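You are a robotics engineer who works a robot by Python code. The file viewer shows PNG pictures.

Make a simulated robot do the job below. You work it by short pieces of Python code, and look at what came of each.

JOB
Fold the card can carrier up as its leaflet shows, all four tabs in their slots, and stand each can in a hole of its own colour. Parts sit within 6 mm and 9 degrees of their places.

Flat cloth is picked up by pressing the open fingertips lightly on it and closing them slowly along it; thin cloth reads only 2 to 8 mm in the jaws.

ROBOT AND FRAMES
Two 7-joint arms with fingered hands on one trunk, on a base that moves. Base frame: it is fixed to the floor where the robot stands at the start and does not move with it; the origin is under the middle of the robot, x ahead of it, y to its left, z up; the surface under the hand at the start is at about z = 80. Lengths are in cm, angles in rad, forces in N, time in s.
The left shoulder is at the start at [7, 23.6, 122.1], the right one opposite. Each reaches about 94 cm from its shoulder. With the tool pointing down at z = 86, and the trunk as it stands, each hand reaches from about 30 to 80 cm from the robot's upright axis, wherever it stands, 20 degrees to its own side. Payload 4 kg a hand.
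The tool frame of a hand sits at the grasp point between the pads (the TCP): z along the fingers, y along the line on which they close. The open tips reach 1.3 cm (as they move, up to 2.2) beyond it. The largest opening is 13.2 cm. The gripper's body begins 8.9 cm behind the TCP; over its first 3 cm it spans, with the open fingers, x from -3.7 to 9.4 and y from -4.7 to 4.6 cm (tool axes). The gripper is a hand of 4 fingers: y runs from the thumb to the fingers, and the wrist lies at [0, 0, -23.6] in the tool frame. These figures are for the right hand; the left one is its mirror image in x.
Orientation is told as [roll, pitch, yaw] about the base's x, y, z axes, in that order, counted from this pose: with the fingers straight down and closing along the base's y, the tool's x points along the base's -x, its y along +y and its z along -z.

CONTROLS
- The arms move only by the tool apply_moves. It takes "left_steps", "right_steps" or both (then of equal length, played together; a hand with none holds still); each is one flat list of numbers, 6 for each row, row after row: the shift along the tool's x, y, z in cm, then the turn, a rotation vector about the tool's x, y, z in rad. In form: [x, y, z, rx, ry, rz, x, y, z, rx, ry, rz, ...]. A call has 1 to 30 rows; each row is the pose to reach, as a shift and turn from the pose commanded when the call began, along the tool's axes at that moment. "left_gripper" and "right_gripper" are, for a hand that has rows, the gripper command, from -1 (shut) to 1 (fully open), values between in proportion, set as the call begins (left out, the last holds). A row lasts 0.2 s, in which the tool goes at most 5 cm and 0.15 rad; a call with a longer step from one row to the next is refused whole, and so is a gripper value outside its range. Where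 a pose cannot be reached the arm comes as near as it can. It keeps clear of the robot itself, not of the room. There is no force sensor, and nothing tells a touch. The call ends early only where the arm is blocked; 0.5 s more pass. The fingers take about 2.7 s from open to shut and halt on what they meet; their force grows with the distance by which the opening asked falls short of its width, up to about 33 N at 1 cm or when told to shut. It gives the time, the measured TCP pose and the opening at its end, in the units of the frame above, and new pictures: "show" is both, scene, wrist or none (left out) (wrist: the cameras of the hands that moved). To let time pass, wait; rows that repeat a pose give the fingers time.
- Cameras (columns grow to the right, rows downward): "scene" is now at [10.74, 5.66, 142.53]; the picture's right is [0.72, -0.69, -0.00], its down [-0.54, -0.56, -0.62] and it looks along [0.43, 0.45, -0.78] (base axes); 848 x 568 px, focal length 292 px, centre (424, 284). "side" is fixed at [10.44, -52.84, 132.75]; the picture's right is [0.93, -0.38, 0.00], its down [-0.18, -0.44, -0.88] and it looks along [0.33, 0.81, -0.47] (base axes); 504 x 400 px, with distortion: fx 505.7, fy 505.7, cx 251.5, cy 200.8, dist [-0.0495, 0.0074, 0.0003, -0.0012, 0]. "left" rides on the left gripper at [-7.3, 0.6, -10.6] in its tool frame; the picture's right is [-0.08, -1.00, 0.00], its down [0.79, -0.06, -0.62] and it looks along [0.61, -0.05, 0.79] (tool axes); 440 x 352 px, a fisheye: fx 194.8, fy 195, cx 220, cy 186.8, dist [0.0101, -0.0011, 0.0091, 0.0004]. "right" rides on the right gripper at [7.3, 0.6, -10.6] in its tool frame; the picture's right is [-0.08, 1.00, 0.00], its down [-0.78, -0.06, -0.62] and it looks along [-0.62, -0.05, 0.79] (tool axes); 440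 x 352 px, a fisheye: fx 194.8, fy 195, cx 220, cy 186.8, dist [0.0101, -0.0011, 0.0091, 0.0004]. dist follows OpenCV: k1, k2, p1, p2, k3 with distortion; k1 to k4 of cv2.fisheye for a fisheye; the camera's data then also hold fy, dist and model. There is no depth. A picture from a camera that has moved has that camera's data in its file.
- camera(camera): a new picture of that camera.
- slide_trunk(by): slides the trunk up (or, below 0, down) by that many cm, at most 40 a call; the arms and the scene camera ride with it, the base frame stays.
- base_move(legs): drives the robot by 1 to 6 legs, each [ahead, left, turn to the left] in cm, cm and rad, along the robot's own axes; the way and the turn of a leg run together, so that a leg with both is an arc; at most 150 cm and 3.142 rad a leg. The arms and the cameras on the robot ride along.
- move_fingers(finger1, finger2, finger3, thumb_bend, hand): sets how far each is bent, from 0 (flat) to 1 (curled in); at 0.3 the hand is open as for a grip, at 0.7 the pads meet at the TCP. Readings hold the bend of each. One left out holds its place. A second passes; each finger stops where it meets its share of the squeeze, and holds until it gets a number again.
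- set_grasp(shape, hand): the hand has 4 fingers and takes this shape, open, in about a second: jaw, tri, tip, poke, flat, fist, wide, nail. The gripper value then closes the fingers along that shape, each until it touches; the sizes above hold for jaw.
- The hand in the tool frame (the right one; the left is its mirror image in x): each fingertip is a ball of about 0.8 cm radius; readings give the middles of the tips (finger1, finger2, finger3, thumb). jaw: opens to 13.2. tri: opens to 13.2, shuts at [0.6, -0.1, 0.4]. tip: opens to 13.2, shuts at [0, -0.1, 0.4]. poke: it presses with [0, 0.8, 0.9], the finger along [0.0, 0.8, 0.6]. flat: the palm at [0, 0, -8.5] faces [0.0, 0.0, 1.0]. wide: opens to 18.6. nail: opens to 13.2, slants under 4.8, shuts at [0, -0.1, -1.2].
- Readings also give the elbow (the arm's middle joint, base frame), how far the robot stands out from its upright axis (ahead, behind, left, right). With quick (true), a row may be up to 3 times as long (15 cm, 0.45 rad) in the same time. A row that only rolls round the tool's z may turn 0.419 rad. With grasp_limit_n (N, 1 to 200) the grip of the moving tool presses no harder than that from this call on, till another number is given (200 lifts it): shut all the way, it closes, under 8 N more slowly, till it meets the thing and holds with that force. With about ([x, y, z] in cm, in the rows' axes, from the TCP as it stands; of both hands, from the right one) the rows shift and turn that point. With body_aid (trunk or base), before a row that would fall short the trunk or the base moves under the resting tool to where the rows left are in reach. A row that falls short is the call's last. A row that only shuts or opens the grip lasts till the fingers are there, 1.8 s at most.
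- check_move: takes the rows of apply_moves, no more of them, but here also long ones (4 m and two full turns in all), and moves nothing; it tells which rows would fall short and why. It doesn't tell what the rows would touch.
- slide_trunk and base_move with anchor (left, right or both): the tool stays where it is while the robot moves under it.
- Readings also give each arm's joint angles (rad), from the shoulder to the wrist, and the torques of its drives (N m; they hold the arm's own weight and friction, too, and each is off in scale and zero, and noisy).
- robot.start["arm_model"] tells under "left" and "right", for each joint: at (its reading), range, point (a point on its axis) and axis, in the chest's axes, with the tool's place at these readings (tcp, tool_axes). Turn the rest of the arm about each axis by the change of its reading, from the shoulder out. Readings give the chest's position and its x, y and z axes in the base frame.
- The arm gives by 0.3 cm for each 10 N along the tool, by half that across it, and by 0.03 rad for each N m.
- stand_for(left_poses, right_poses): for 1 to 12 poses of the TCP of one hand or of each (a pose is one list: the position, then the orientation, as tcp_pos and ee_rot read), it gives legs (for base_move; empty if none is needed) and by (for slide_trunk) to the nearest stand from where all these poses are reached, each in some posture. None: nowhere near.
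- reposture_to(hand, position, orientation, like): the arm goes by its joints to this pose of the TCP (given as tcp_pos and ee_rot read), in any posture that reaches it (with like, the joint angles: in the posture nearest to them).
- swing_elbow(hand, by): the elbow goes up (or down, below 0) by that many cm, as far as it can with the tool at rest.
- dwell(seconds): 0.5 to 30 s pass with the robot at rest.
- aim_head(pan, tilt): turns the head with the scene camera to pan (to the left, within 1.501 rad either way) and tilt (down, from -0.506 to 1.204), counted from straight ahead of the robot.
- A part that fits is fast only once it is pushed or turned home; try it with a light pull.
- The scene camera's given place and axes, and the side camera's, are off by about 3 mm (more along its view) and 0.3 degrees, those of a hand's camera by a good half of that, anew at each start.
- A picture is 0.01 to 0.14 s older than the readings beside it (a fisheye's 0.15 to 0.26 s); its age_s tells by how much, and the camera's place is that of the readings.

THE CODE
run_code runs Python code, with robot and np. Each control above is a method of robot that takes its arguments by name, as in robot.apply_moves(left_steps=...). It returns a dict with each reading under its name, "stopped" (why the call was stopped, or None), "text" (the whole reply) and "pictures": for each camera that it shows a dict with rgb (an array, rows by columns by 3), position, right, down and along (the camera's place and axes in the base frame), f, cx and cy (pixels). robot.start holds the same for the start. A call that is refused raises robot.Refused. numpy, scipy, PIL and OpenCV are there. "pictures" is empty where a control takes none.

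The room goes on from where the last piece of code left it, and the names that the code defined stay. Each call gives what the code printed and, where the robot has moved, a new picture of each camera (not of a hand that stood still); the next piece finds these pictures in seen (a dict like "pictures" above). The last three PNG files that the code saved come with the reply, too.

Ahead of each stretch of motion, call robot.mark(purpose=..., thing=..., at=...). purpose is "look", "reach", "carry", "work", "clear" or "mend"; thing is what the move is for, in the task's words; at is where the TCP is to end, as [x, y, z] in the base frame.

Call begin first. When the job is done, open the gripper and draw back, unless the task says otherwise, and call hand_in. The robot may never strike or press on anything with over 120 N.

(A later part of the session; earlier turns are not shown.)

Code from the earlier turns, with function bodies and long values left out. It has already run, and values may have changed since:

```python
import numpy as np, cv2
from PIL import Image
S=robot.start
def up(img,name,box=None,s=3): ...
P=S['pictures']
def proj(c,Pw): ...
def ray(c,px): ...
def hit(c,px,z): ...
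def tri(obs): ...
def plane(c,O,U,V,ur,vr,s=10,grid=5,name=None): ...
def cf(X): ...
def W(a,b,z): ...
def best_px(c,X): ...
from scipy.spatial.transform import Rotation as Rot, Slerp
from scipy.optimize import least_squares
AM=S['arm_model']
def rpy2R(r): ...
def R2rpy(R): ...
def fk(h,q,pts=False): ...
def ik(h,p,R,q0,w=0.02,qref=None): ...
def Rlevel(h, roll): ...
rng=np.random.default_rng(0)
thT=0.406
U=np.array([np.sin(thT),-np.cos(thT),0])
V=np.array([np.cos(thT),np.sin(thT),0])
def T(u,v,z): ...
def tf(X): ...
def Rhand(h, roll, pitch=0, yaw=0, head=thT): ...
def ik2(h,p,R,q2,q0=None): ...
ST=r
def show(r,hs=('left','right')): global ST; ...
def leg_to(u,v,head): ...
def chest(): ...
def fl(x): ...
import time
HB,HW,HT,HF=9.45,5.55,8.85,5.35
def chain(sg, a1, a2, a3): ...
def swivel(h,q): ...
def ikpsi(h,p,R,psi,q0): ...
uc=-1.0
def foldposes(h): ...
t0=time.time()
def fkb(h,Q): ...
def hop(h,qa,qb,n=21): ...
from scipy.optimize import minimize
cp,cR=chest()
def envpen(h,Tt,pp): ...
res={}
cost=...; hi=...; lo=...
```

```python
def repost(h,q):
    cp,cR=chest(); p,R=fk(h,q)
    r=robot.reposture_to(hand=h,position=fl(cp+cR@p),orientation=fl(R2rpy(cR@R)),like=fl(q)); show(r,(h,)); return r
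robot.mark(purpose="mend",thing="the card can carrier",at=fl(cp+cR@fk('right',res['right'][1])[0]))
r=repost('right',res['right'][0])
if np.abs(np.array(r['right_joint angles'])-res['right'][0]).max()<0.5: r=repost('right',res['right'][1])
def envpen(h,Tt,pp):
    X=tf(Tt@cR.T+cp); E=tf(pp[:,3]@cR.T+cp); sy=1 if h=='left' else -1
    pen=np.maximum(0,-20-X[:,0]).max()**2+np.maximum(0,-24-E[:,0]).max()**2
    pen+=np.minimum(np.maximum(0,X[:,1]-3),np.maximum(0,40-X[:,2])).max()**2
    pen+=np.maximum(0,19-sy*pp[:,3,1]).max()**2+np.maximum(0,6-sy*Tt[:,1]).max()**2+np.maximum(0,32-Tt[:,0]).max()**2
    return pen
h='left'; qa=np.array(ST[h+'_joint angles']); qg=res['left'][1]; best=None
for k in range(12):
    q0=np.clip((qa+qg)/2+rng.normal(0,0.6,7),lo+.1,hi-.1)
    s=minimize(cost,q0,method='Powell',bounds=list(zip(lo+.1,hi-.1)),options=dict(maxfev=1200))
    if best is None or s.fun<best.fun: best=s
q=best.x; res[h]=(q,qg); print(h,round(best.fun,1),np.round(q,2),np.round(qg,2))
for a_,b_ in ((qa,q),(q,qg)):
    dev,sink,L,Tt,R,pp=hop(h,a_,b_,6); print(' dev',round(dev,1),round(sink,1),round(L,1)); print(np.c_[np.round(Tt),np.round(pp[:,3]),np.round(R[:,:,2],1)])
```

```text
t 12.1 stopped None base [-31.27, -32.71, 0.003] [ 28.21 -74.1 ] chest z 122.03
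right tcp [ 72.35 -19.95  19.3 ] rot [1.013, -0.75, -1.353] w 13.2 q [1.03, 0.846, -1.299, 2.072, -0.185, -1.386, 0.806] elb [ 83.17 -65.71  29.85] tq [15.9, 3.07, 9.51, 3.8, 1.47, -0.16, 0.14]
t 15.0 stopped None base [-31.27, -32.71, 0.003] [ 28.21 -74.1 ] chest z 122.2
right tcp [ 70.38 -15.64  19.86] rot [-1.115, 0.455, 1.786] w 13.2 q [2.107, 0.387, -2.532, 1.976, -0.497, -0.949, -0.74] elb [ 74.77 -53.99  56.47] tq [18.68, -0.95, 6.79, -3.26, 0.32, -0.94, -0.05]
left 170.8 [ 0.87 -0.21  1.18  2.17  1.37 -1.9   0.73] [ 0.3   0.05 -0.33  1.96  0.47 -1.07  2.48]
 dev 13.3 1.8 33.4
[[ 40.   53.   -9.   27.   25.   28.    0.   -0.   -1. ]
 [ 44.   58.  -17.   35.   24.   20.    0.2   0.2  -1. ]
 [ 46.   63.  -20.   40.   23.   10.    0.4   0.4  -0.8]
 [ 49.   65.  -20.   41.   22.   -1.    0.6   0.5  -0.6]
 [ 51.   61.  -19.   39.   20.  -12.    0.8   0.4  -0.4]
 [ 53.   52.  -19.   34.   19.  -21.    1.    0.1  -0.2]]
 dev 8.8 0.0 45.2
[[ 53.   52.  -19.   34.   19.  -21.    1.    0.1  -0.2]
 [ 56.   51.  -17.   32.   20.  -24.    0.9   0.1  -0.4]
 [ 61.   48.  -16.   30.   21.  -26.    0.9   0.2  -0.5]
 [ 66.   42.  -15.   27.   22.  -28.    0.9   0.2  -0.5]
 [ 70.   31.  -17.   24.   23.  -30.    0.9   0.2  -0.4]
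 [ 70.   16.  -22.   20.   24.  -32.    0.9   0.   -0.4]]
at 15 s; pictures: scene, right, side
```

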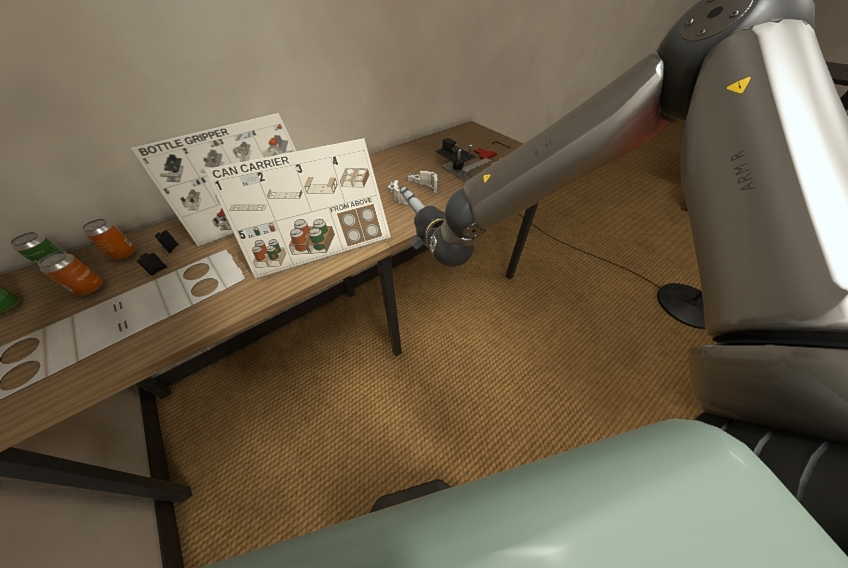

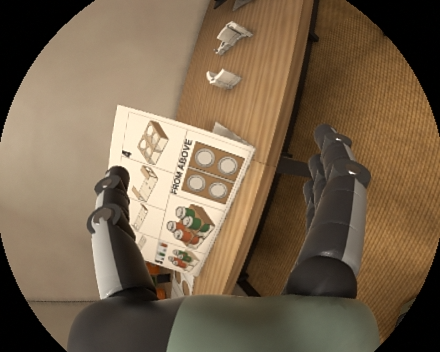

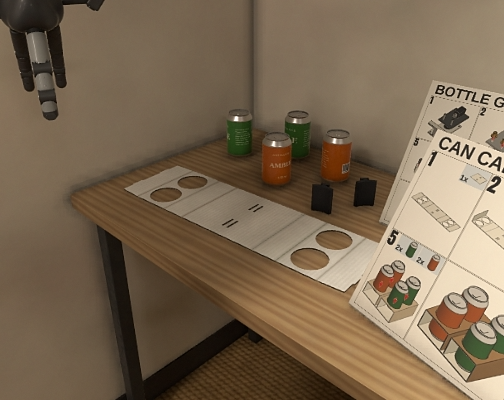

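```python
def cur(h): return np.array(ST[h+'_tcp_pos']),rpy2R(ST[h+'_ee_rot'])
def rows_from(p0,R0_,poses):
    out=[]
    for p,R in poses: out+=list(R0_.T@(np.asarray(p)-p0))+list(Rot.from_matrix(R0_.T@R).as_rotvec())
    return fl(out)
p0,Rc=cur('right'); cp,cR=chest()
for sgn in (1,-1):
    poses=[(p0,Rc@Rot.from_rotvec([0,0,sgn*a]).as_matrix()) for a in np.arange(1,17)*np.pi/8]
    c=robot.check_move(right_steps=rows_from(p0,Rc,poses)); print(sgn,c if not isinstance(c,dict) else {k:v for k,v in c.items() if k!='pictures'})
print([m for m in dir(robot) if not m.startswith('_')])
```

```text
1 {'stopped': None, 'text': 'right hand would fall short: row 9, 10 (row 9: joint 3, 7 at its end (1 is at the shoulder); short by 0.2 cm and 0.401 rad; another posture of the arm reaches the last pose; with body_aid the robot looks for a place from which the rows are in reach)\nright fingertips at the last pose, as now bent (base frame): [[37.5, -53.9, 94.7], [37.1, -51.9, 93.6], [36.7, -49.9, 92.6], [42.1, -44.8, 105.7]]', 'right hand would fall short': 'row 9, 10 (row 9: joint 3, 7 at its end (1 is at the shoulder); short by 0.2 cm and 0.401 rad; another posture of the arm reaches the last pose; with body_aid the robot looks for a place from which the rows are in reach)', 'right fingertips at the last pose, as now bent (base frame)': [[37.5, -53.9, 94.7], [37.1, -51.9, 93.6], [36.7, -49.9, 92.6], [42.1, -44.8, 105.7]]}
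-1 {'stopped': None, 'text': 'right hand would fall short: row 7, 8, 9 (row 7: joint 3, 7 at its end (1 is at the shoulder); short by 0.2 cm and 0.401 rad; another posture of the arm reaches the last pose; with body_aid the robot looks for a place from which the rows are in reach)\nright fingertips at the last pose, as now bent (base frame): [[37.5, -53.9, 94.7], [37.1, -51.9, 93.6], [36.7, -49.9, 92.6], [42.1, -44.8, 105.7]]', 'right hand would fall short': 'row 7, 8, 9 (row 7: joint 3, 7 at its end (1 is at the shoulder); short by 0.2 cm and 0.401 rad; another posture of the arm reaches the last pose; with body_aid the robot looks for a place from which the rows are in reach)', 'right fingertips at the last pose, as now bent (base frame)': [[37.5, -53.9, 94.7], [37.1, -51.9, 93.6], [36.7, -49.9, 92.6], [42.1, -44.8, 105.7]]}
['Refused', 'start']
at 15 s; pictures: scene, side
```

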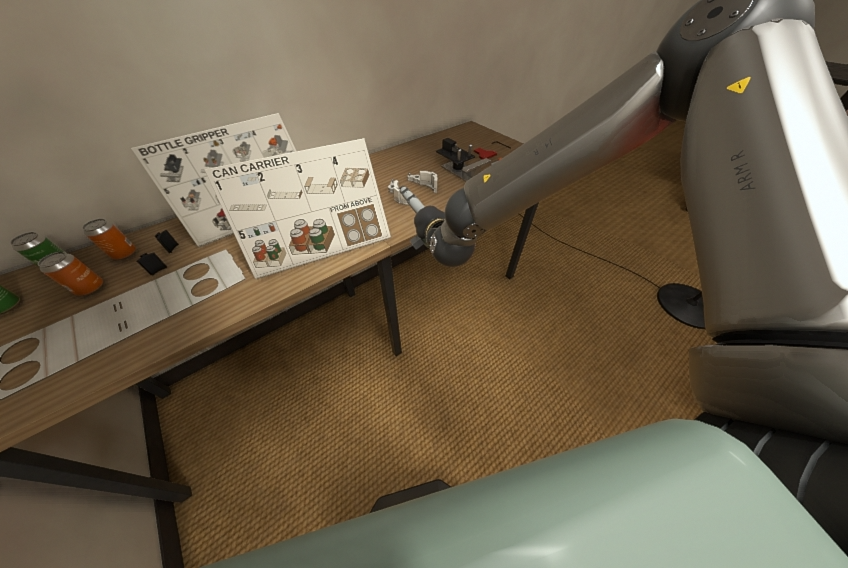

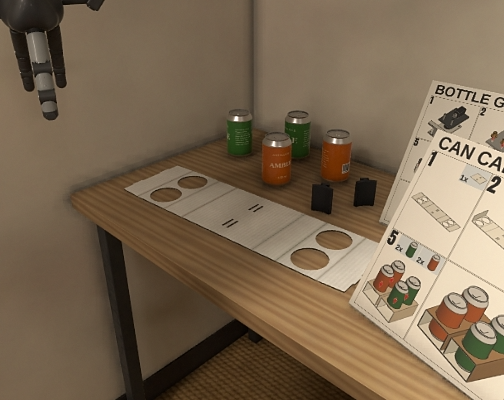

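```python
def rows_from(p0,R0_,poses):
    out=[]; prev=np.zeros(3)
    for p,R in poses:
        rv=Rot.from_matrix(R0_.T@R).as_rotvec(); n=np.linalg.norm(rv)
        if n>1e-6: c=[rv/n*(n+2*np.pi*k) for k in (-1,0,1)]
        else: c=[rv]+([prev/np.linalg.norm(prev)*2*np.pi] if np.linalg.norm(prev)>1 else [])
        rv=min(c,key=lambda v:np.linalg.norm(v-prev)); prev=rv
        out+=list(R0_.T@(np.asarray(p)-p0))+list(rv)
    return fl(out)
def chk(**kw):
    c=robot.check_move(**kw); return '\n'.join(l for l in c['text'].split('\n') if 'fingertips' not in l)
for tot in (4.0,4.7,5.4,5.9,6.2):
    poses=[(p0,Rc@Rot.from_rotvec([0,0,a]).as_matrix()) for a in np.linspace(0,tot,21)[1:]]
    print(tot,chk(right_steps=rows_from(p0,Rc,poses)))
```

```text
4.0 every row is in reach
4.7 every row is in reach
5.4 every row is in reach
5.9 every row is in reach
6.2 every row is in reach
at 15 s; pictures: scene, side
```

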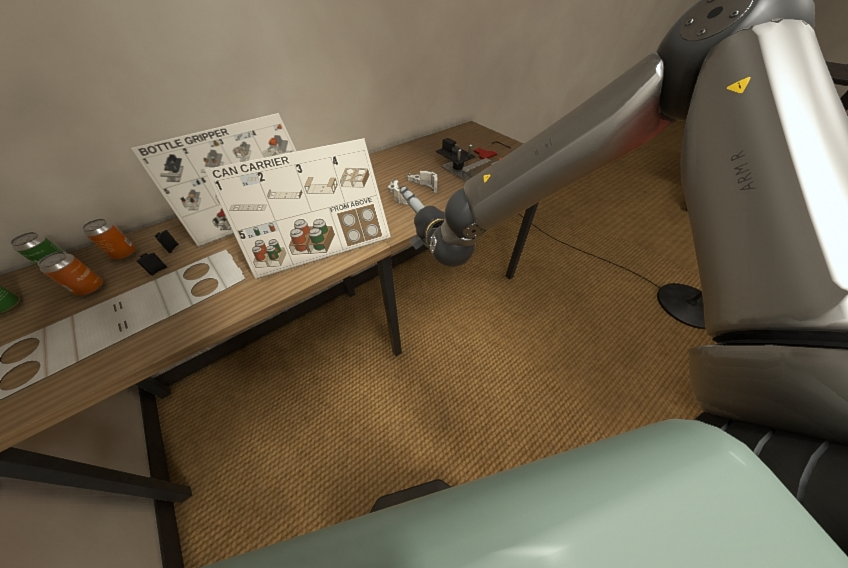

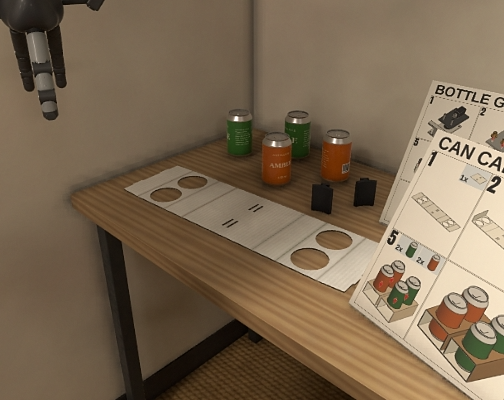

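```python
def interp(pa,Ra,pb,Rb,n):
    rv=Rot.from_matrix(Ra.T@Rb).as_rotvec()
    return [(pa+(pb-pa)*t,Ra@Rot.from_rotvec(rv*t).as_matrix()) for t in np.linspace(0,1,n+1)[1:]]
def C2W(p,R): 
    cp,cR=chest(); return cp+cR@np.asarray(p,float),cR@R
def foldseq(h,ur,vr,zc,pre,uc=-0.5):
    sg=1 if h=='right' else -1; out=[]
    for a2,a3 in ((0,pre),(0,0.7),(0,1.4),(0,2.0),(0,1.57),(0.7,1.57),(1.4,1.57),(2.0,1.57)):
        p1,p2,p3,d=chain(sg,0,a2,a3); g=p3+2.6*d
        out.append(C2W([-3-vr-.3,-(uc+g[0]-ur),80+g[1]-zc],Rhand(h,a2+a3,0,0,0)))
    return out
pR,RR=cur('right'); pL,RL=cur('left')
for ur,vr,zc in ((2,-61,122),(2,-68,122),(2,-75,122),(2,-68,112),(2,-78,108)):
  for pre in (0.1,0.3):
    poses=[(pR,RR@Rot.from_rotvec([0,0,a]).as_matrix()) for a in np.linspace(0,6.0,9)[1:]]
    fs=foldseq('right',ur,vr,zc,pre)
    poses+=interp(*poses[-1],*fs[0],4)+fs[1:]
    print(ur,vr,zc,pre,'R',chk(right_steps=rows_from(pR,RR,poses))[:230])
    fs=foldseq('left',ur,vr,zc,pre)
    q1_,qg=res['left']; qa=np.array(ST['left_joint angles'])
    poses=[C2W(*fk('left',qa+(q1_-qa)*t)) for t in np.linspace(0,1,7)[1:]]+[C2W(*fk('left',q1_+(qg-q1_)*t)) for t in np.linspace(0,1,5)[1:]]
    poses+=interp(*poses[-1],*fs[0],2)+fs[1:]
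    print('      L',chk(left_steps=rows_from(pL,RL,poses))[:230])
```

```text
2 -61 122 0.1 R right hand would fall short: row 14, 15, 16, 17, 18, 19 (row 14: joint 5, 7 at its end (1 is at the shoulder); short by 2.0 cm and 0.733 rad; another posture of the arm reaches the last pose; with body_aid the robot looks for a pl
      L left hand would fall short: row 9, 10, 11, 12, 13, 14, 15, 16, 17, 18, 19 (row 9: the arm would meet the robot's body; short by 4.8 cm and 0.07 rad; another posture of the arm reaches the last pose; with body_aid the robot looks f
2 -61 122 0.3 R every row is in reach
      L left hand would fall short: row 9, 10, 11, 12, 13, 14, 15, 16, 17, 18, 19 (row 9: the arm would meet the robot's body; short by 4.8 cm and 0.07 rad; another posture of the arm reaches the last pose; with body_aid the robot looks f
2 -68 122 0.1 R right hand would fall short: row 14, 15, 16, 17, 18, 19 (row 14: joint 5, 7 at its end (1 is at the shoulder); short by 1.2 cm and 0.419 rad; another posture of the arm reaches the last pose; with body_aid the robot looks for a pl
      L left hand would fall short: row 9, 10, 11, 12, 13, 14, 15, 16, 17, 18, 19 (row 9: the arm would meet the robot's body; short by 4.8 cm and 0.07 rad; another posture of the arm reaches the last pose; with body_aid the robot looks f
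2 -68 122 0.3 R every row is in reach
      L left hand would fall short: row 9, 10, 11, 12, 13, 14, 15, 16, 17, 18, 19 (row 9: the arm would meet the robot's body; short by 4.8 cm and 0.07 rad; another posture of the arm reaches the last pose; with body_aid the robot looks f
2 -75 122 0.1 R right hand would fall short: row 15, 16, 17, 18, 19 (row 15: joint 3, 7 at its end (1 is at the shoulder); short by 1.6 cm and 0.628 rad; another posture of the arm reaches the last pose; with body_aid the robot looks for a place 
      L left hand would fall short: row 9, 10, 11, 12, 13, 14, 15, 16, 17, 18, 19 (row 9: the arm would meet the robot's body; short by 4.8 cm and 0.07 rad; another posture of the arm reaches the last pose; with body_aid the robot looks f
2 -75 122 0.3 R right hand would fall short: row 13 (row 13: the arm is stretched; short by 0.4 cm and 3.054 rad; another posture of the arm reaches the last pose; with body_aid the robot looks for a place from which the rows are in reach)
      L left hand would fall short: row 9, 10, 11, 12, 13, 14, 15, 16, 17, 18, 19 (row 9: the arm would meet the robot's body; short by 4.8 cm and 0.07 rad; another posture of the arm reaches the last pose; with body_aid the robot looks f
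2 -68 112 0.1 R right hand would fall short: row 14, 15, 16, 17, 18, 19 (row 14: joint 5, 7 at its end (1 is at the shoulder); short by 1.6 cm and 0.628 rad; another posture of the arm reaches the last pose; with body_aid the robot looks for a pl
      L left hand would fall short: row 9, 10, 11, 12, 13, 14, 15, 16, 17, 18, 19 (row 9: the arm would meet the robot's body; short by 4.8 cm and 0.07 rad; another posture of the arm reaches the last pose; with body_aid the robot looks f
2 -68 112 0.3 R every row is in reach
      L left hand would fall short: row 9, 10, 11, 12, 13, 14, 15, 16, 17, 18, 19 (row 9: the arm would meet the robot's body; short by 4.8 cm and 0.07 rad; another posture of the arm reaches the last pose; with body_aid the robot looks f
2 -78 108 0.1 R right hand would fall short: row 15, 16, 17, 18, 19 (row 15: joint 3, 7 at its end (1 is at the shoulder); short by 1.5 cm and 0.611 rad; another posture of the arm reaches the last pose; with body_aid the robot looks for a place 
      L left hand would fall short: row 9, 10, 11, 12, 13, 14, 15, 16, 17, 18, 19 (row 9: the arm would meet the robot's body; short by 4.8 cm and 0.07 rad; another posture of the arm reaches the last pose; with body_aid the robot looks f
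2 -78 108 0.3 R every row is in reach
      L left hand would fall short: row 9, 10, 11, 12, 13, 14, 15, 16, 17, 18, 19 (row 9: the arm would meet the robot's body; short by 4.8 cm and 0.07 rad; another posture of the arm reaches the last pose; with body_aid the robot looks f
at 15 s; pictures: scene, side
```

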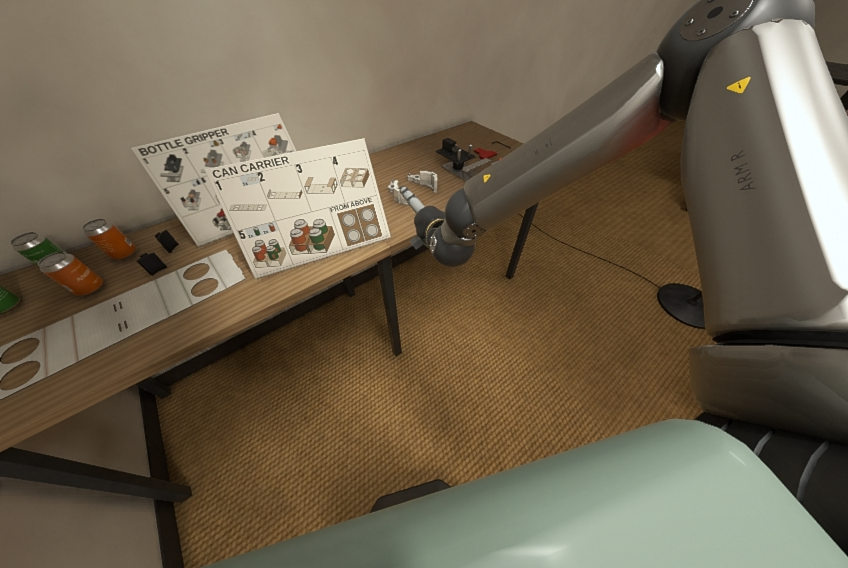

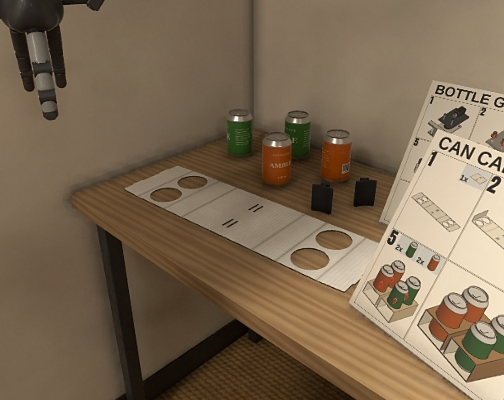

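```python
def seqR(x,y,z,pre,below):
    out=[]
    for a2,a3 in ((0,pre),(0,0.7),(0,1.4),(0,2.0),(0,1.57),(0.7,1.57),(1.4,1.57),(2.0,1.57)):
        p1,p2,p3,d=chain(1,0,a2,a3); g=p3+2.6*d
        out.append(C2W([x,-(y+g[0]-26.45),z+g[1]],Rhand('right',a2+a3+(np.pi if below else 0),0,0,0)))
    return out
def short(t):
    return 'OK' if 'every row' in t else t[t.find('row'):t.find('; another')][:110]
t0=time.time()
for x,z in ((58,-42),(66,-42),(66,-30),(76,-30),(76,-15),(58,-52)):
  for y in (24,29):
    out=[]
    for pre in (0.15,0.25,0.35,0.45):
        poses=[(pR,RR@Rot.from_rotvec([0,0,a]).as_matrix()) for a in np.linspace(0,5.6,9)[1:]]
        fs=seqR(x,y,z,pre,False)
        poses+=interp(*poses[-1],*fs[0],6)+fs[1:]
        t=chk(right_steps=rows_from(pR,RR,poses)); out.append((pre,short(t)[:60]))
        if 'every row' in t: break
    poses=[(pR,RR@Rot.from_rotvec([0,0,a]).as_matrix()) for a in np.linspace(0,3.0,5)[1:]]
    fs=seqR(x,y,z,0,True); poses+=interp(*poses[-1],*fs[0],6)+fs[1:]
    print(x,y,z,'top',out[-2:],'| below',short(chk(right_steps=rows_from(pR,RR,poses))))
print(time.time()-t0)
```

```text
58 24 -42 top [(0.15, "row 15 (row 15: the arm would meet the robot's body; short b"), (0.25, 'OK')] | below row 17 (row 17: joint 5, 7 at its end (1 is at the shoulder); short by 2.2 cm and 0.244 rad
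58 29 -42 top [(0.15, "row 15 (row 15: the arm would meet the robot's body; short b"), (0.25, 'OK')] | below row 17 (row 17: joint 5, 7 at its end (1 is at the shoulder); short by 1.4 cm and 0.157 rad
66 24 -42 top [(0.25, 'row 15 (row 15: the arm is stretched; short by 0.6 cm and 3.'), (0.35, 'OK')] | below OK
66 29 -42 top [(0.25, 'row 15 (row 15: the arm is stretched; short by 0.6 cm and 3.'), (0.35, 'OK')] | below OK
66 24 -30 top [(0.15, "row 15 (row 15: the arm would meet the robot's body; short b"), (0.25, 'OK')] | below row 17 (row 17: joint 5, 7 at its end (1 is at the shoulder); short by 1.7 cm and 0.192 rad
66 29 -30 top [(0.15, "row 15 (row 15: the arm would meet the robot's body; short b"), (0.25, 'OK')] | below row 17 (row 17: joint 5, 7 at its end (1 is at the shoulder); short by 0.5 cm and 0.052 rad
76 24 -30 top [(0.15, "row 15 (row 15: the arm would meet the robot's body; short b"), (0.25, 'OK')] | below OK
76 29 -30 top [(0.15, "row 15 (row 15: the arm would meet the robot's body; short b"), (0.25, 'OK')] | below OK
76 24 -15 top [(0.15, "row 15 (row 15: the arm would meet the robot's body; short b"), (0.25, 'OK')] | below OK
76 29 -15 top [(0.15, "row 15 (row 15: the arm would meet the robot's body; short b"), (0.25, 'OK')] | below OK
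58 24 -52 top [(0.25, 'row 15 (row 15: the arm is stretched; short by 0.8 cm and 4.'), (0.35, 'OK')] | below OK
58 29 -52 top [(0.25, 'row 15 (row 15: the arm is stretched; short by 0.9 cm and 4.'), (0.35, 'OK')] | below OK
65.80090117454529
at 15 s; pictures: scene, side
```

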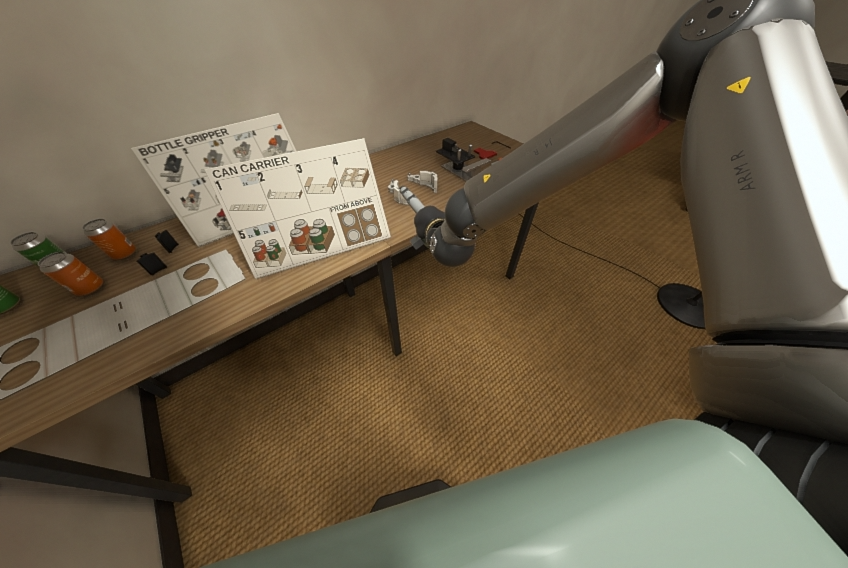

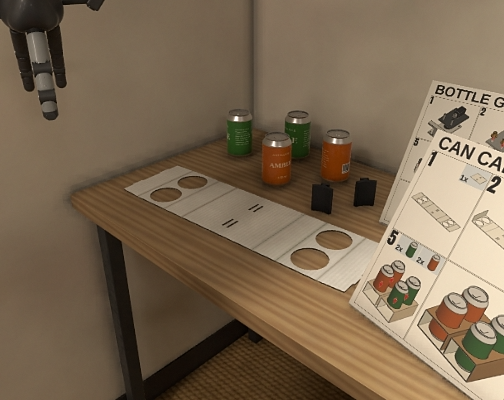

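```python
h='left'; qa=np.array(ST[h+'_joint angles']); lo,hi=np.array(AM[h]['range']).T
qg,e=ik2(h,np.array([70,22,-22.]),Rhand(h,0.8,0.4,0,0),0.25,[0.3,0.25,-0.3,1.8,0.5,-0.8,2.4]); print(np.round(qg,2),e)
def bodypen(qa,qb):
    ts=np.linspace(0,1,11)[:,None]; Q=qa*(1-ts)+qb*ts
    return (100*np.maximum(0,np.interp(Q[:,0],[1.5,2.4],[0.2,-0.05])-Q[:,1]).max())**2
def cost(q):
    dev,sink,L,Tt,R,pp=hop(h,qa,q); d2,s2,L2,T2,R2,p2=hop(h,q,qg)
    return L+L2+20*(np.abs(q-qa).max()+np.abs(q-qg).max())+5*(max(0,dev-16)**2+max(0,sink-2)**2+max(0,d2-16)**2+max(0,s2-2)**2+envpen(h,Tt,pp)+envpen(h,T2,p2)+bodypen(qa,q)+bodypen(q,qg))
best=None
for k in range(12):
    q0=np.clip((qa+qg)/2+rng.normal(0,0.6,7),lo+.15,hi-.15); q0[1]=0.4
    s=minimize(cost,q0,method='Powell',bounds=list(zip(lo+.15,hi-.15)),options=dict(maxfev=1200))
    if best is None or s.fun<best.fun: best=s
q=best.x; res[h]=(q,qg); print(h,round(best.fun,1),np.round(q,2),np.round(qg,2))
cp,cR=chest()
for a_,b_ in ((qa,q),(q,qg)):
    dev,sink,L,Tt,R,pp=hop(h,a_,b_,6); print(' dev',round(dev,1),round(sink,1),round(L,1)); print(np.c_[np.round(tf(Tt@cR.T+cp)),np.round(tf(pp[:,3]@cR.T+cp)),np.round(R[:,:,2],1)])
CMD={}
robot.mark(purpose="mend",thing="the card can carrier",at=ST['right_tcp_pos'])
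rows=[]
for a in np.linspace(0,5.95,16)[1:]: rows+=[0,0,0,0,0,a]
r=robot.apply_moves(right_steps=fl(rows),right_gripper=-0.22); show(r,('right',)); print(r['right_fingertips'],r['right_bend'])
```

```text
[ 0.28  0.25 -0.2   1.99 -0.   -1.08  2.66] 1.8868904043926102e-13
left 268.7 [ 1.96  0.18  1.21  1.67  1.32 -1.3   0.28] [ 0.28  0.25 -0.2   1.99 -0.   -1.08  2.66]
 dev 10.7 0.0 44.7
[[ -4.  -16.   33.   16.  -39.   70.    0.   -0.   -1. ]
 [ -9.   -8.   33.   15.  -36.   68.    0.3   0.2  -0.9]
 [-15.   -2.   37.   15.  -33.   65.    0.6   0.4  -0.7]
 [-19.    2.   44.   14.  -30.   62.    0.7   0.5  -0.5]
 [-20.    4.   53.   14.  -28.   59.    0.8   0.5  -0.1]
 [-18.    3.   61.   13.  -26.   56.    0.9   0.4   0.2]]
 dev 11.0 0.0 77.8
[[-18.    3.   61.   13.  -26.   56.    0.9   0.4   0.2]
 [-20.    3.   59.   14.  -24.   46.    0.8   0.6   0. ]
 [-15.    5.   60.   14.  -24.   35.    0.8   0.6  -0. ]
 [ -1.    9.   56.   13.  -28.   25.    0.8   0.6   0. ]
 [ 18.   10.   42.   10.  -35.   16.    0.9   0.3  -0.1]
 [ 36.   -1.   20.    7.  -44.   11.    0.9   0.   -0.4]]
t 18.6 stopped None base [-31.27, -32.71, 0.003] [ 28.21 -74.1 ] chest z 121.92
right tcp [ 70.48 -15.43  19.95] rot [-1.007, 0.745, 1.981] w 5.22 q [0.367, 0.274, -0.483, 1.979, 0.391, -1.122, 2.482] elb [ 65.65 -66.43  11.36] tq [14.88, 0.24, 4.1, 6.59, 0.3, 0.85, -0.06]
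[[2.3, 3.35, 0.54], [0.03, 3.42, 0.54], [-2.33, 3.36, 0.48], [0.0, -3.57, 0.36]] [0.54, 0.55, 0.55, 0.54]
at 19 s; pictures: scene, right, side
```

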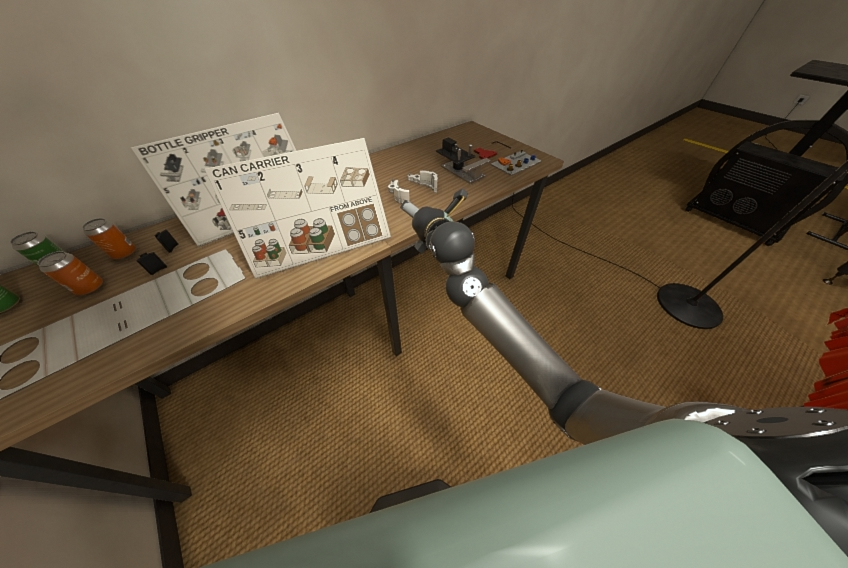

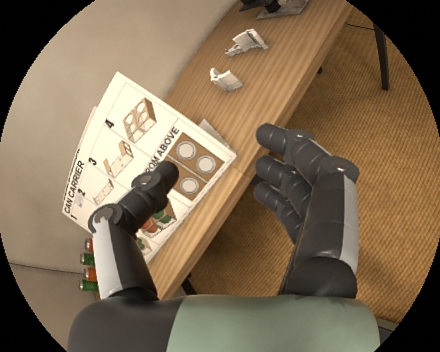

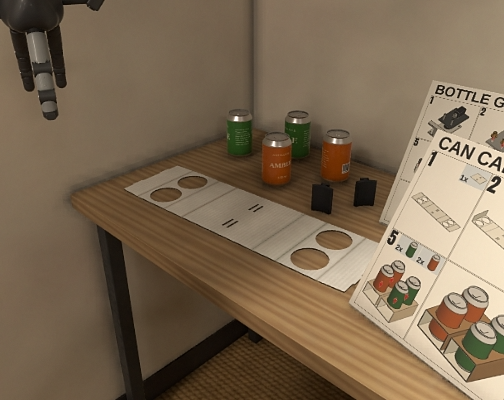

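```python
cR_=seen['right']; pR,RR=cur('right')
ims=[]
for x in (2.3,0):
    ims.append(plane(cR_,pR+RR[:,0]*x,RR[:,1],RR[:,2],(-9,9),(-10,3),40,1))
Image.fromarray(np.hstack(ims)).save('a.png')
pR0,RR0=np.array(S['right_tcp_pos']),rpy2R(S['right_ee_rot'])
ims=[plane(P['right'],pR0+RR0[:,0]*x,RR0[:,1],RR0[:,2],(-9,9),(-10,3),40,1) for x in (2.3,0)]
Image.fromarray(np.hstack(ims)).save('b.png')
robot.mark(purpose="reach",thing="the card can carrier",at=fl(cp+cR@fk('left',res['left'][1])[0]))
r=repost('left',res['left'][0])
if np.abs(np.array(r['left_joint angles'])-res['left'][0]).max()<0.3: print('as planned')
```

```text
t 22.2 stopped None base [-31.27, -32.71, 0.005] [ 28.21 -74.1 ] chest z 121.97
left tcp [-17.79   3.08  60.86] rot [-1.738, -0.189, 2.028] w 13.19 q [2.621, 0.227, 1.758, 1.717, 1.152, -0.799, -0.379] elb [  5.7  -38.18  70.58] tq [9.88, -10.64, -2.98, -6.27, 0.32, -1.01, -0.07]
at 22 s; pictures: scene, left, side, a.png, b.png
```

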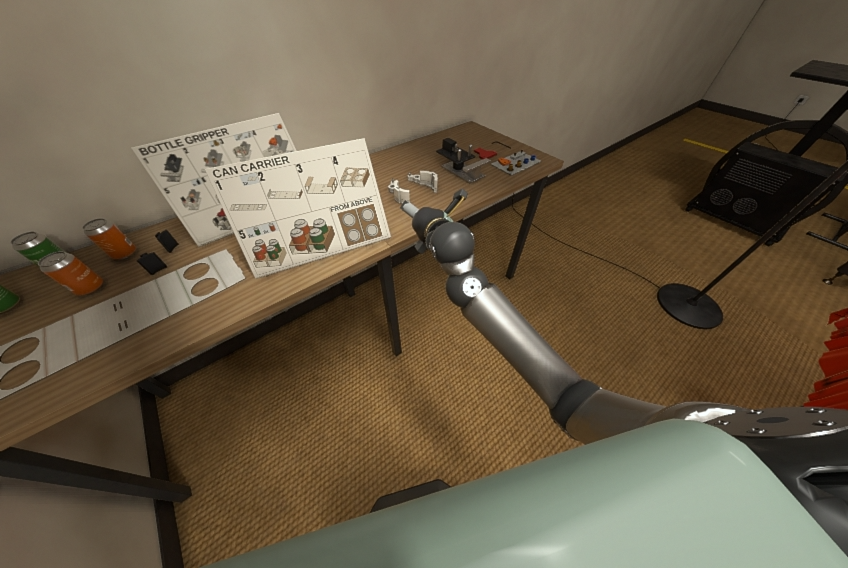

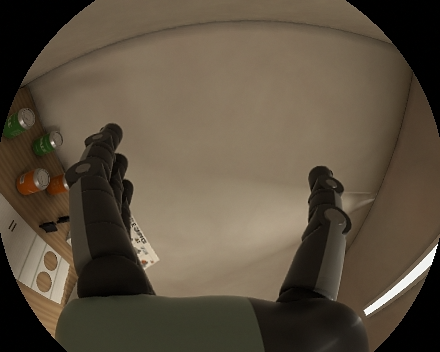

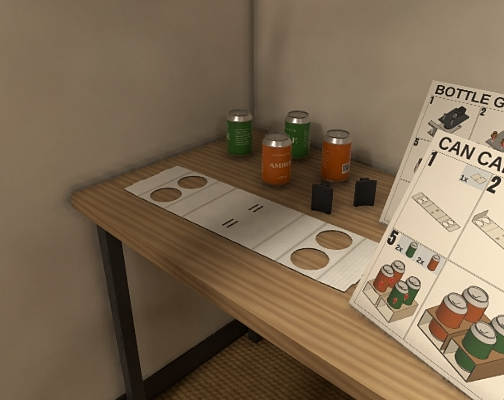

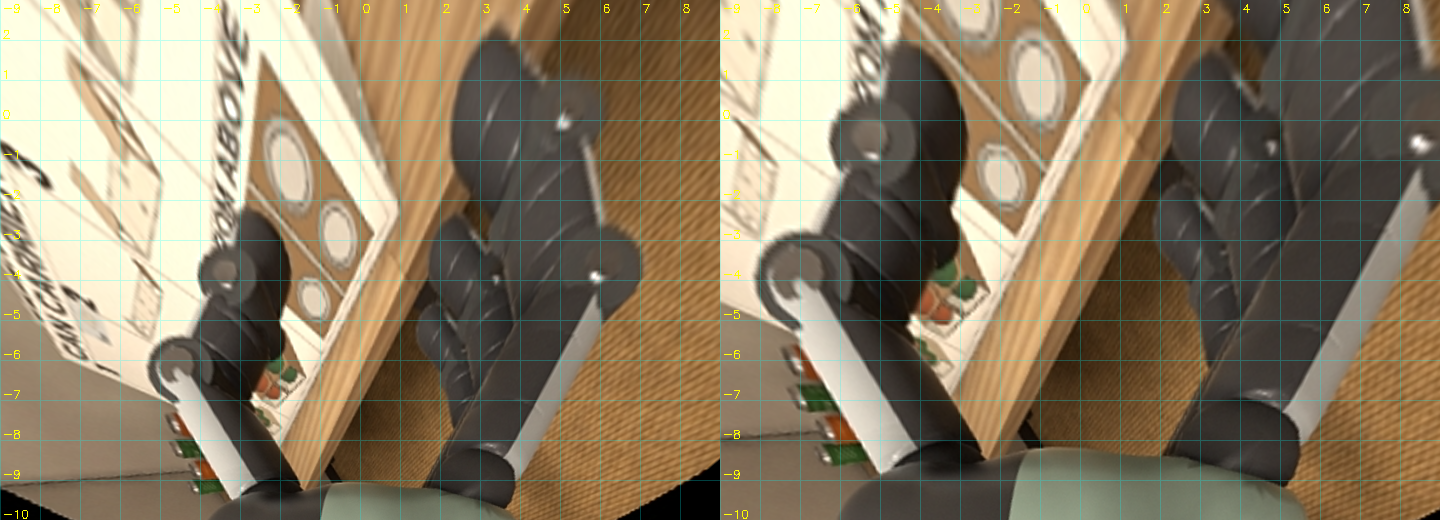

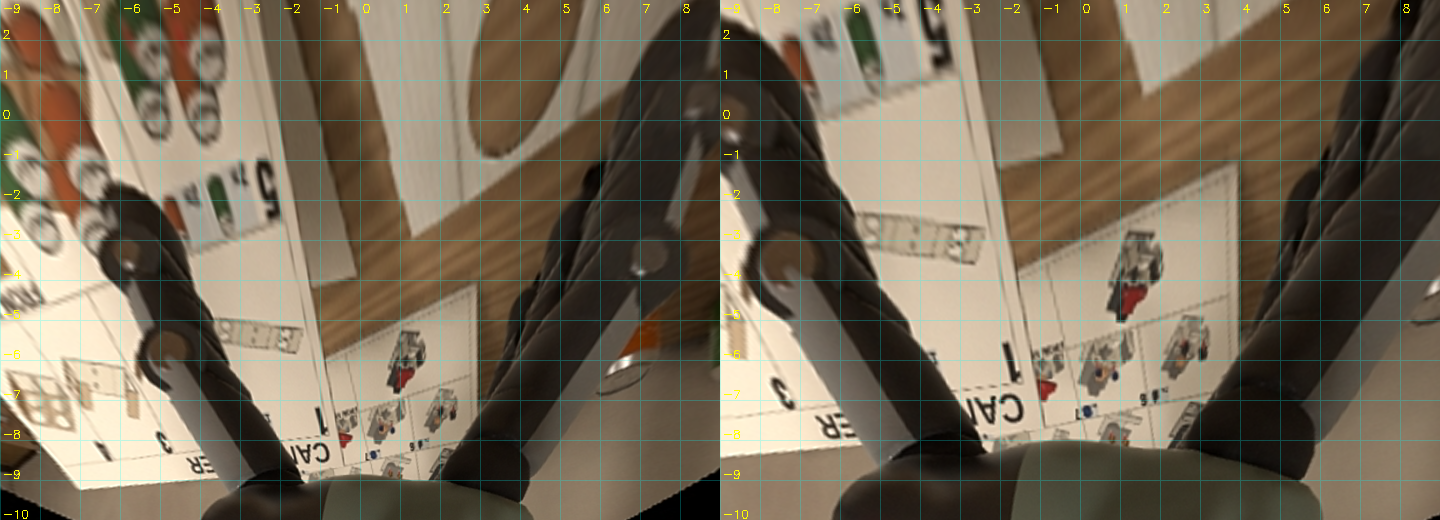

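```python
pL,RL=cur('left'); qa=np.array(ST['left_joint angles']); cp,cR=chest()
def jpath(h,qs_,n):
    qs_=np.array(qs_); ts=np.linspace(0,len(qs_)-1,400); Q=np.stack([np.interp(ts,np.arange(len(qs_)),qs_[:,i]) for i in range(7)],1)
    Tt,R,pp=fkb(h,Q); return [C2W(a,b) for a,b in zip(Tt,R)]
def resample(poses,ds=4.5,dr=0.14,n=None):
    Pp=np.array([p for p,_ in poses]); Rr=Rot.from_matrix(np.array([R for _,R in poses]))
    d=np.maximum(np.linalg.norm(np.diff(Pp,axis=0),axis=1)/ds,(Rr[:-1].inv()*Rr[1:]).magnitude()/dr)+1e-9
    s=np.r_[0,np.cumsum(d)]; n=n or int(np.ceil(s[-1])); t=np.linspace(0,s[-1],n+1)[1:]; t[-1]=s[-1]
    Rs=Slerp(s,Rr)(t).as_matrix(); Ps=np.stack([np.interp(t,s,Pp[:,i]) for i in range(3)],1)
    return list(zip(Ps,Rs))
qg=res['left'][1]
cands={'direct':[qa,qg],'via':[qa,res['left'][0],qg]}
for k,v in cands.items():
    ps=jpath('left',v,0); ps[0]=(pL,RL); ps=resample(ps); print(k,len(ps))
    X=tf(np.array([p for p,_ in ps])); print(np.round(X[::3]).tolist())
    print(short(chk(left_steps=rows_from(pL,RL,ps[::2]+[ps[-1]]))))
pg,Rg=C2W(*fk('left',qg)); print(Rot.from_matrix(RL.T@Rg).as_rotvec())
ps=resample([(pL,RL),(pg,Rg)]); print(len(ps),short(chk(left_steps=rows_from(pL,RL,ps))))
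```

```text
direct 30
[[-21.0, 2.0, 58.0], [-32.0, -3.0, 53.0], [-36.0, -8.0, 61.0], [-26.0, -4.0, 69.0], [-14.0, 1.0, 69.0], [-3.0, 6.0, 64.0], [8.0, 9.0, 57.0], [17.0, 9.0, 48.0], [25.0, 7.0, 37.0], [32.0, 3.0, 27.0]]
OK
via 22
[[-21.0, 2.0, 60.0], [-21.0, 3.0, 59.0], [-11.0, 6.0, 59.0], [1.0, 9.0, 55.0], [11.0, 10.0, 48.0], [21.0, 9.0, 39.0], [29.0, 5.0, 29.0], [35.0, -1.0, 20.0]]
OK
[-0.29399364  0.65146049  0.63280961]
15 row 12, 13, 14, 15 (row 12: the arm would meet the robot's body; short by 2.1 cm and 0.035 rad
at 22 s; pictures: scene, side
```

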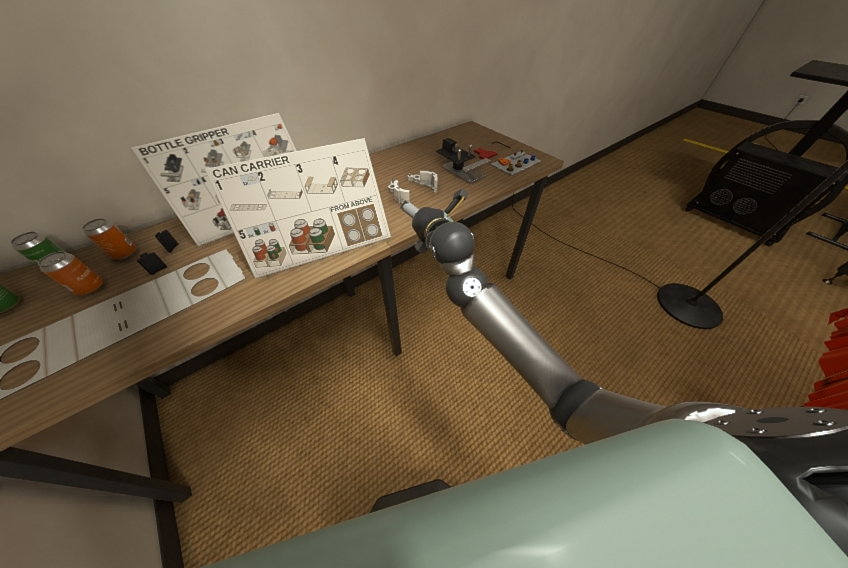

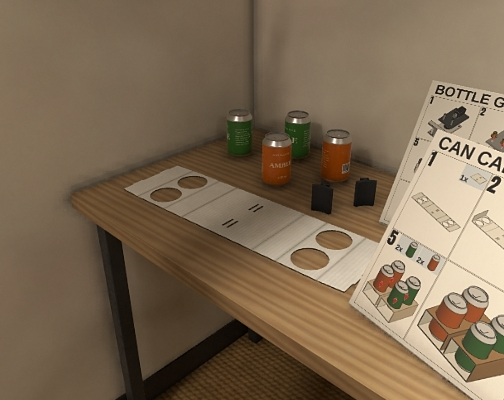

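```python
ps=jpath('left',cands['via'],0); ps[0]=(pL,RL); ps=resample(ps)
robot.mark(purpose="reach",thing="the card can carrier",at=fl(ps[-1][0]))
r=robot.apply_moves(left_steps=rows_from(pL,RL,ps),left_gripper=-0.22); show(r); print(r['left_fingertips'])
```

```text
t 29.8 stopped None base [-31.27, -32.71, 0.003] [ 28.21 -74.1 ] chest z 122.11
left tcp [35.54 -0.31 19.77] rot [-1.021, -0.72, 1.186] w 5.19 q [0.25, -0.12, 0.009, 2.002, 0.131, -1.072, 2.124] elb [ 17.52 -49.3    9.31] tq [12.75, -1.27, 0.07, 7.36, -0.44, 0.96, -0.01]
right tcp [ 70.33 -15.54  19.85] rot [-1.007, 0.749, 1.984] w 5.22 q [0.367, 0.276, -0.487, 1.977, 0.393, -1.119, 2.478] elb [ 65.94 -66.49  11.41] tq [13.88, 0.2, 4.06, 6.95, 0.3, 0.76, -0.01]
[[-2.28, 3.39, 0.43], [0.01, 3.42, 0.5], [2.25, 3.39, 0.45], [0.04, -3.55, 0.37]]
at 30 s; pictures: scene, left, side
```

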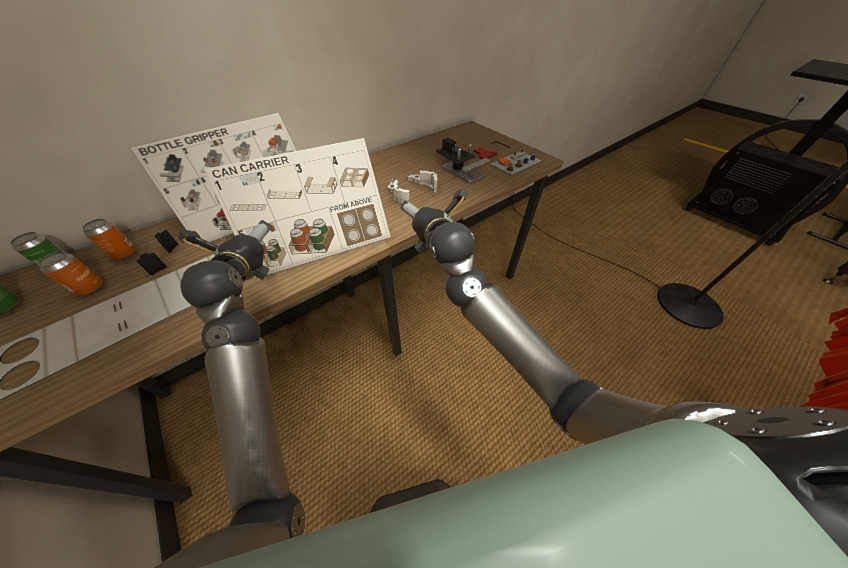

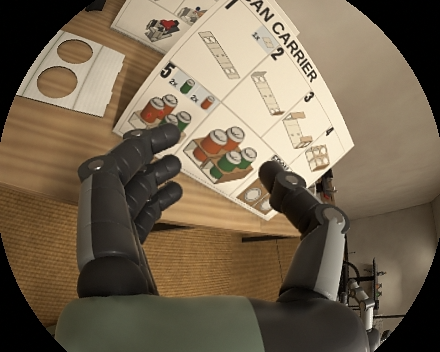

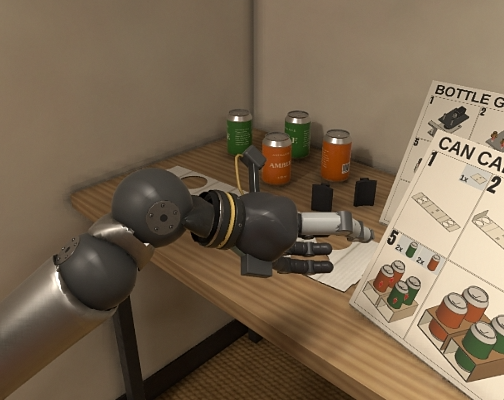

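```python
lg=leg_to(6,-62,thT); print(lg)
x,y,h0=ST['robot x, y, heading']
ok=True
for t in np.linspace(0,1,6)[1:]:
    w=lg[2]*t; M=np.array([[np.sin(w),-(1-np.cos(w))],[1-np.cos(w),np.sin(w)]])/w; d=M@np.array(lg[:2])*t
    Rz=lambda a: Rot.from_euler('z',a).as_matrix()
    pos=np.array([x,y,0])+Rz(h0)@np.r_[d,0]
    o=[tf(pos+Rz(w)@(np.array(ST[h+'_tcp_pos'])-np.array([x,y,0]))) for h in ('left','right')]
    gap=[11.9-0.215*(p[0]-30.75)+7.8-p[1] for p in o]
    print(o,np.round(gap,1)); ok&=min(gap)>6
if ok:
    robot.mark(purpose="reach",thing="the card can carrier",at=fl(T(22,8,20)))
    r=robot.base_move(legs=[lg]); show(r)
    r=robot.aim_head(pan=0.1,tilt=0.8); show(r,())
```

```text
[7.4575380303664245, 24.347017148312688, 0.403]
[array([25.55,  3.16, 19.77]), array([61.46, -9.22, 19.85])] [17.7 22.3]
[array([15.32,  5.82, 19.77]), array([52.1 , -3.63, 19.85])] [17.2 18.7]
[array([ 4.9 ,  7.64, 19.77]), array([42.33,  1.18, 19.85])] [17.6 16. ]
[array([-5.63,  8.62, 19.77]), array([32.2 ,  5.2 , 19.85])] [18.9 14.2]
[array([-16.2 ,   8.75,  19.77]), array([21.78,  8.38, 19.85])] [21.  13.2]
t 32.1 stopped None base [-28.67, -7.85, 0.4] [  6.4  -61.89] chest z 122.17
left tcp [-15.37   8.71  19.89] rot [-1.021, -0.72, 1.583] w 5.19 q [0.251, -0.12, 0.009, 2.0, 0.133, -1.073, 2.122] elb [-13.24 -43.02   9.54] tq [12.07, -1.09, -0.13, 7.87, -0.54, 1.01, -0.01]
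right tcp [22.65  8.37 19.88] rot [-1.007, 0.749, 2.383] w 5.22 q [0.367, 0.276, -0.487, 1.979, 0.394, -1.119, 2.478] elb [ 38.05 -40.22  11.59] tq [14.35, 1.18, 4.27, 6.8, 0.46, 0.78, -0.06]
t 33.3 stopped None base [-28.67, -7.85, 0.399] [  6.4  -61.89] chest z 122.22
at 33 s; pictures: scene, right, left, side
```

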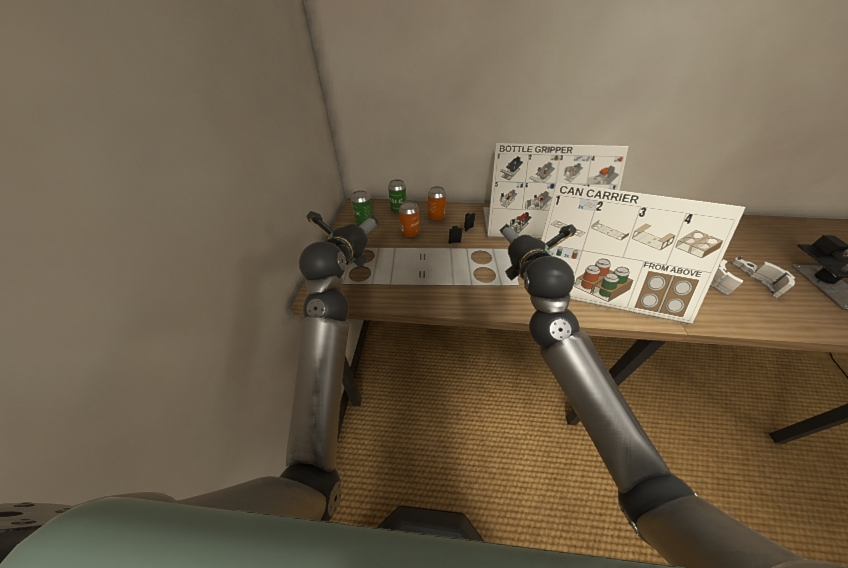

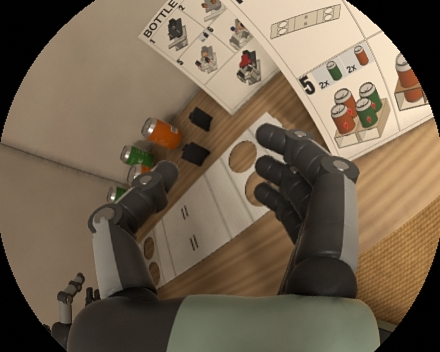

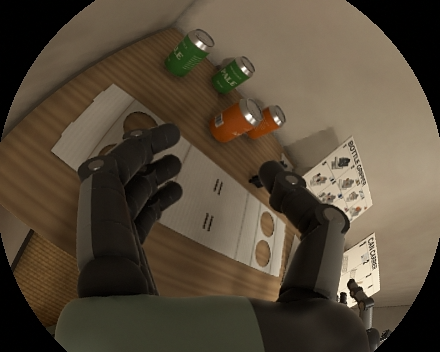

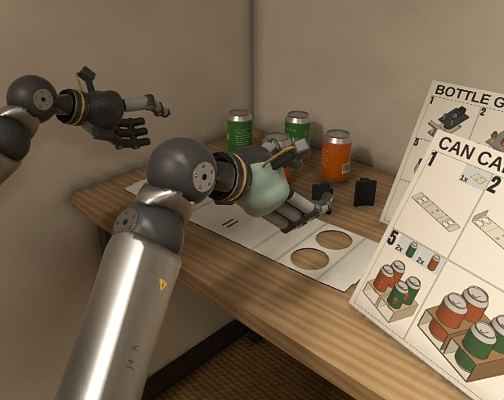

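```python
def top(c,ur=(-42,36),vr=(-6,34),z=0.3,s=16,grid=5): return plane(c,T(0,0,z),U,V,ur,vr,s,grid)
Image.fromarray(np.vstack([top(seen['left']),top(seen['right'])])).save('a.png')
Image.fromarray(np.vstack([top(seen['scene']),top(seen['side'])])).save('b.png')
V1={k:seen[k] for k in seen}
def ctab(a,b,uc=-1.63,vc=20.33,ang=0.08): return np.array([uc+a*np.cos(ang)-b*np.sin(ang),vc+a*np.sin(ang)+b*np.cos(ang)])
print(ctab(0,4.15),ctab(0,-4.15))
```

```text
[-1.96164598 24.46672708] [-1.29835402 16.19327292]
at 33 s; pictures: a.png, b.png
```

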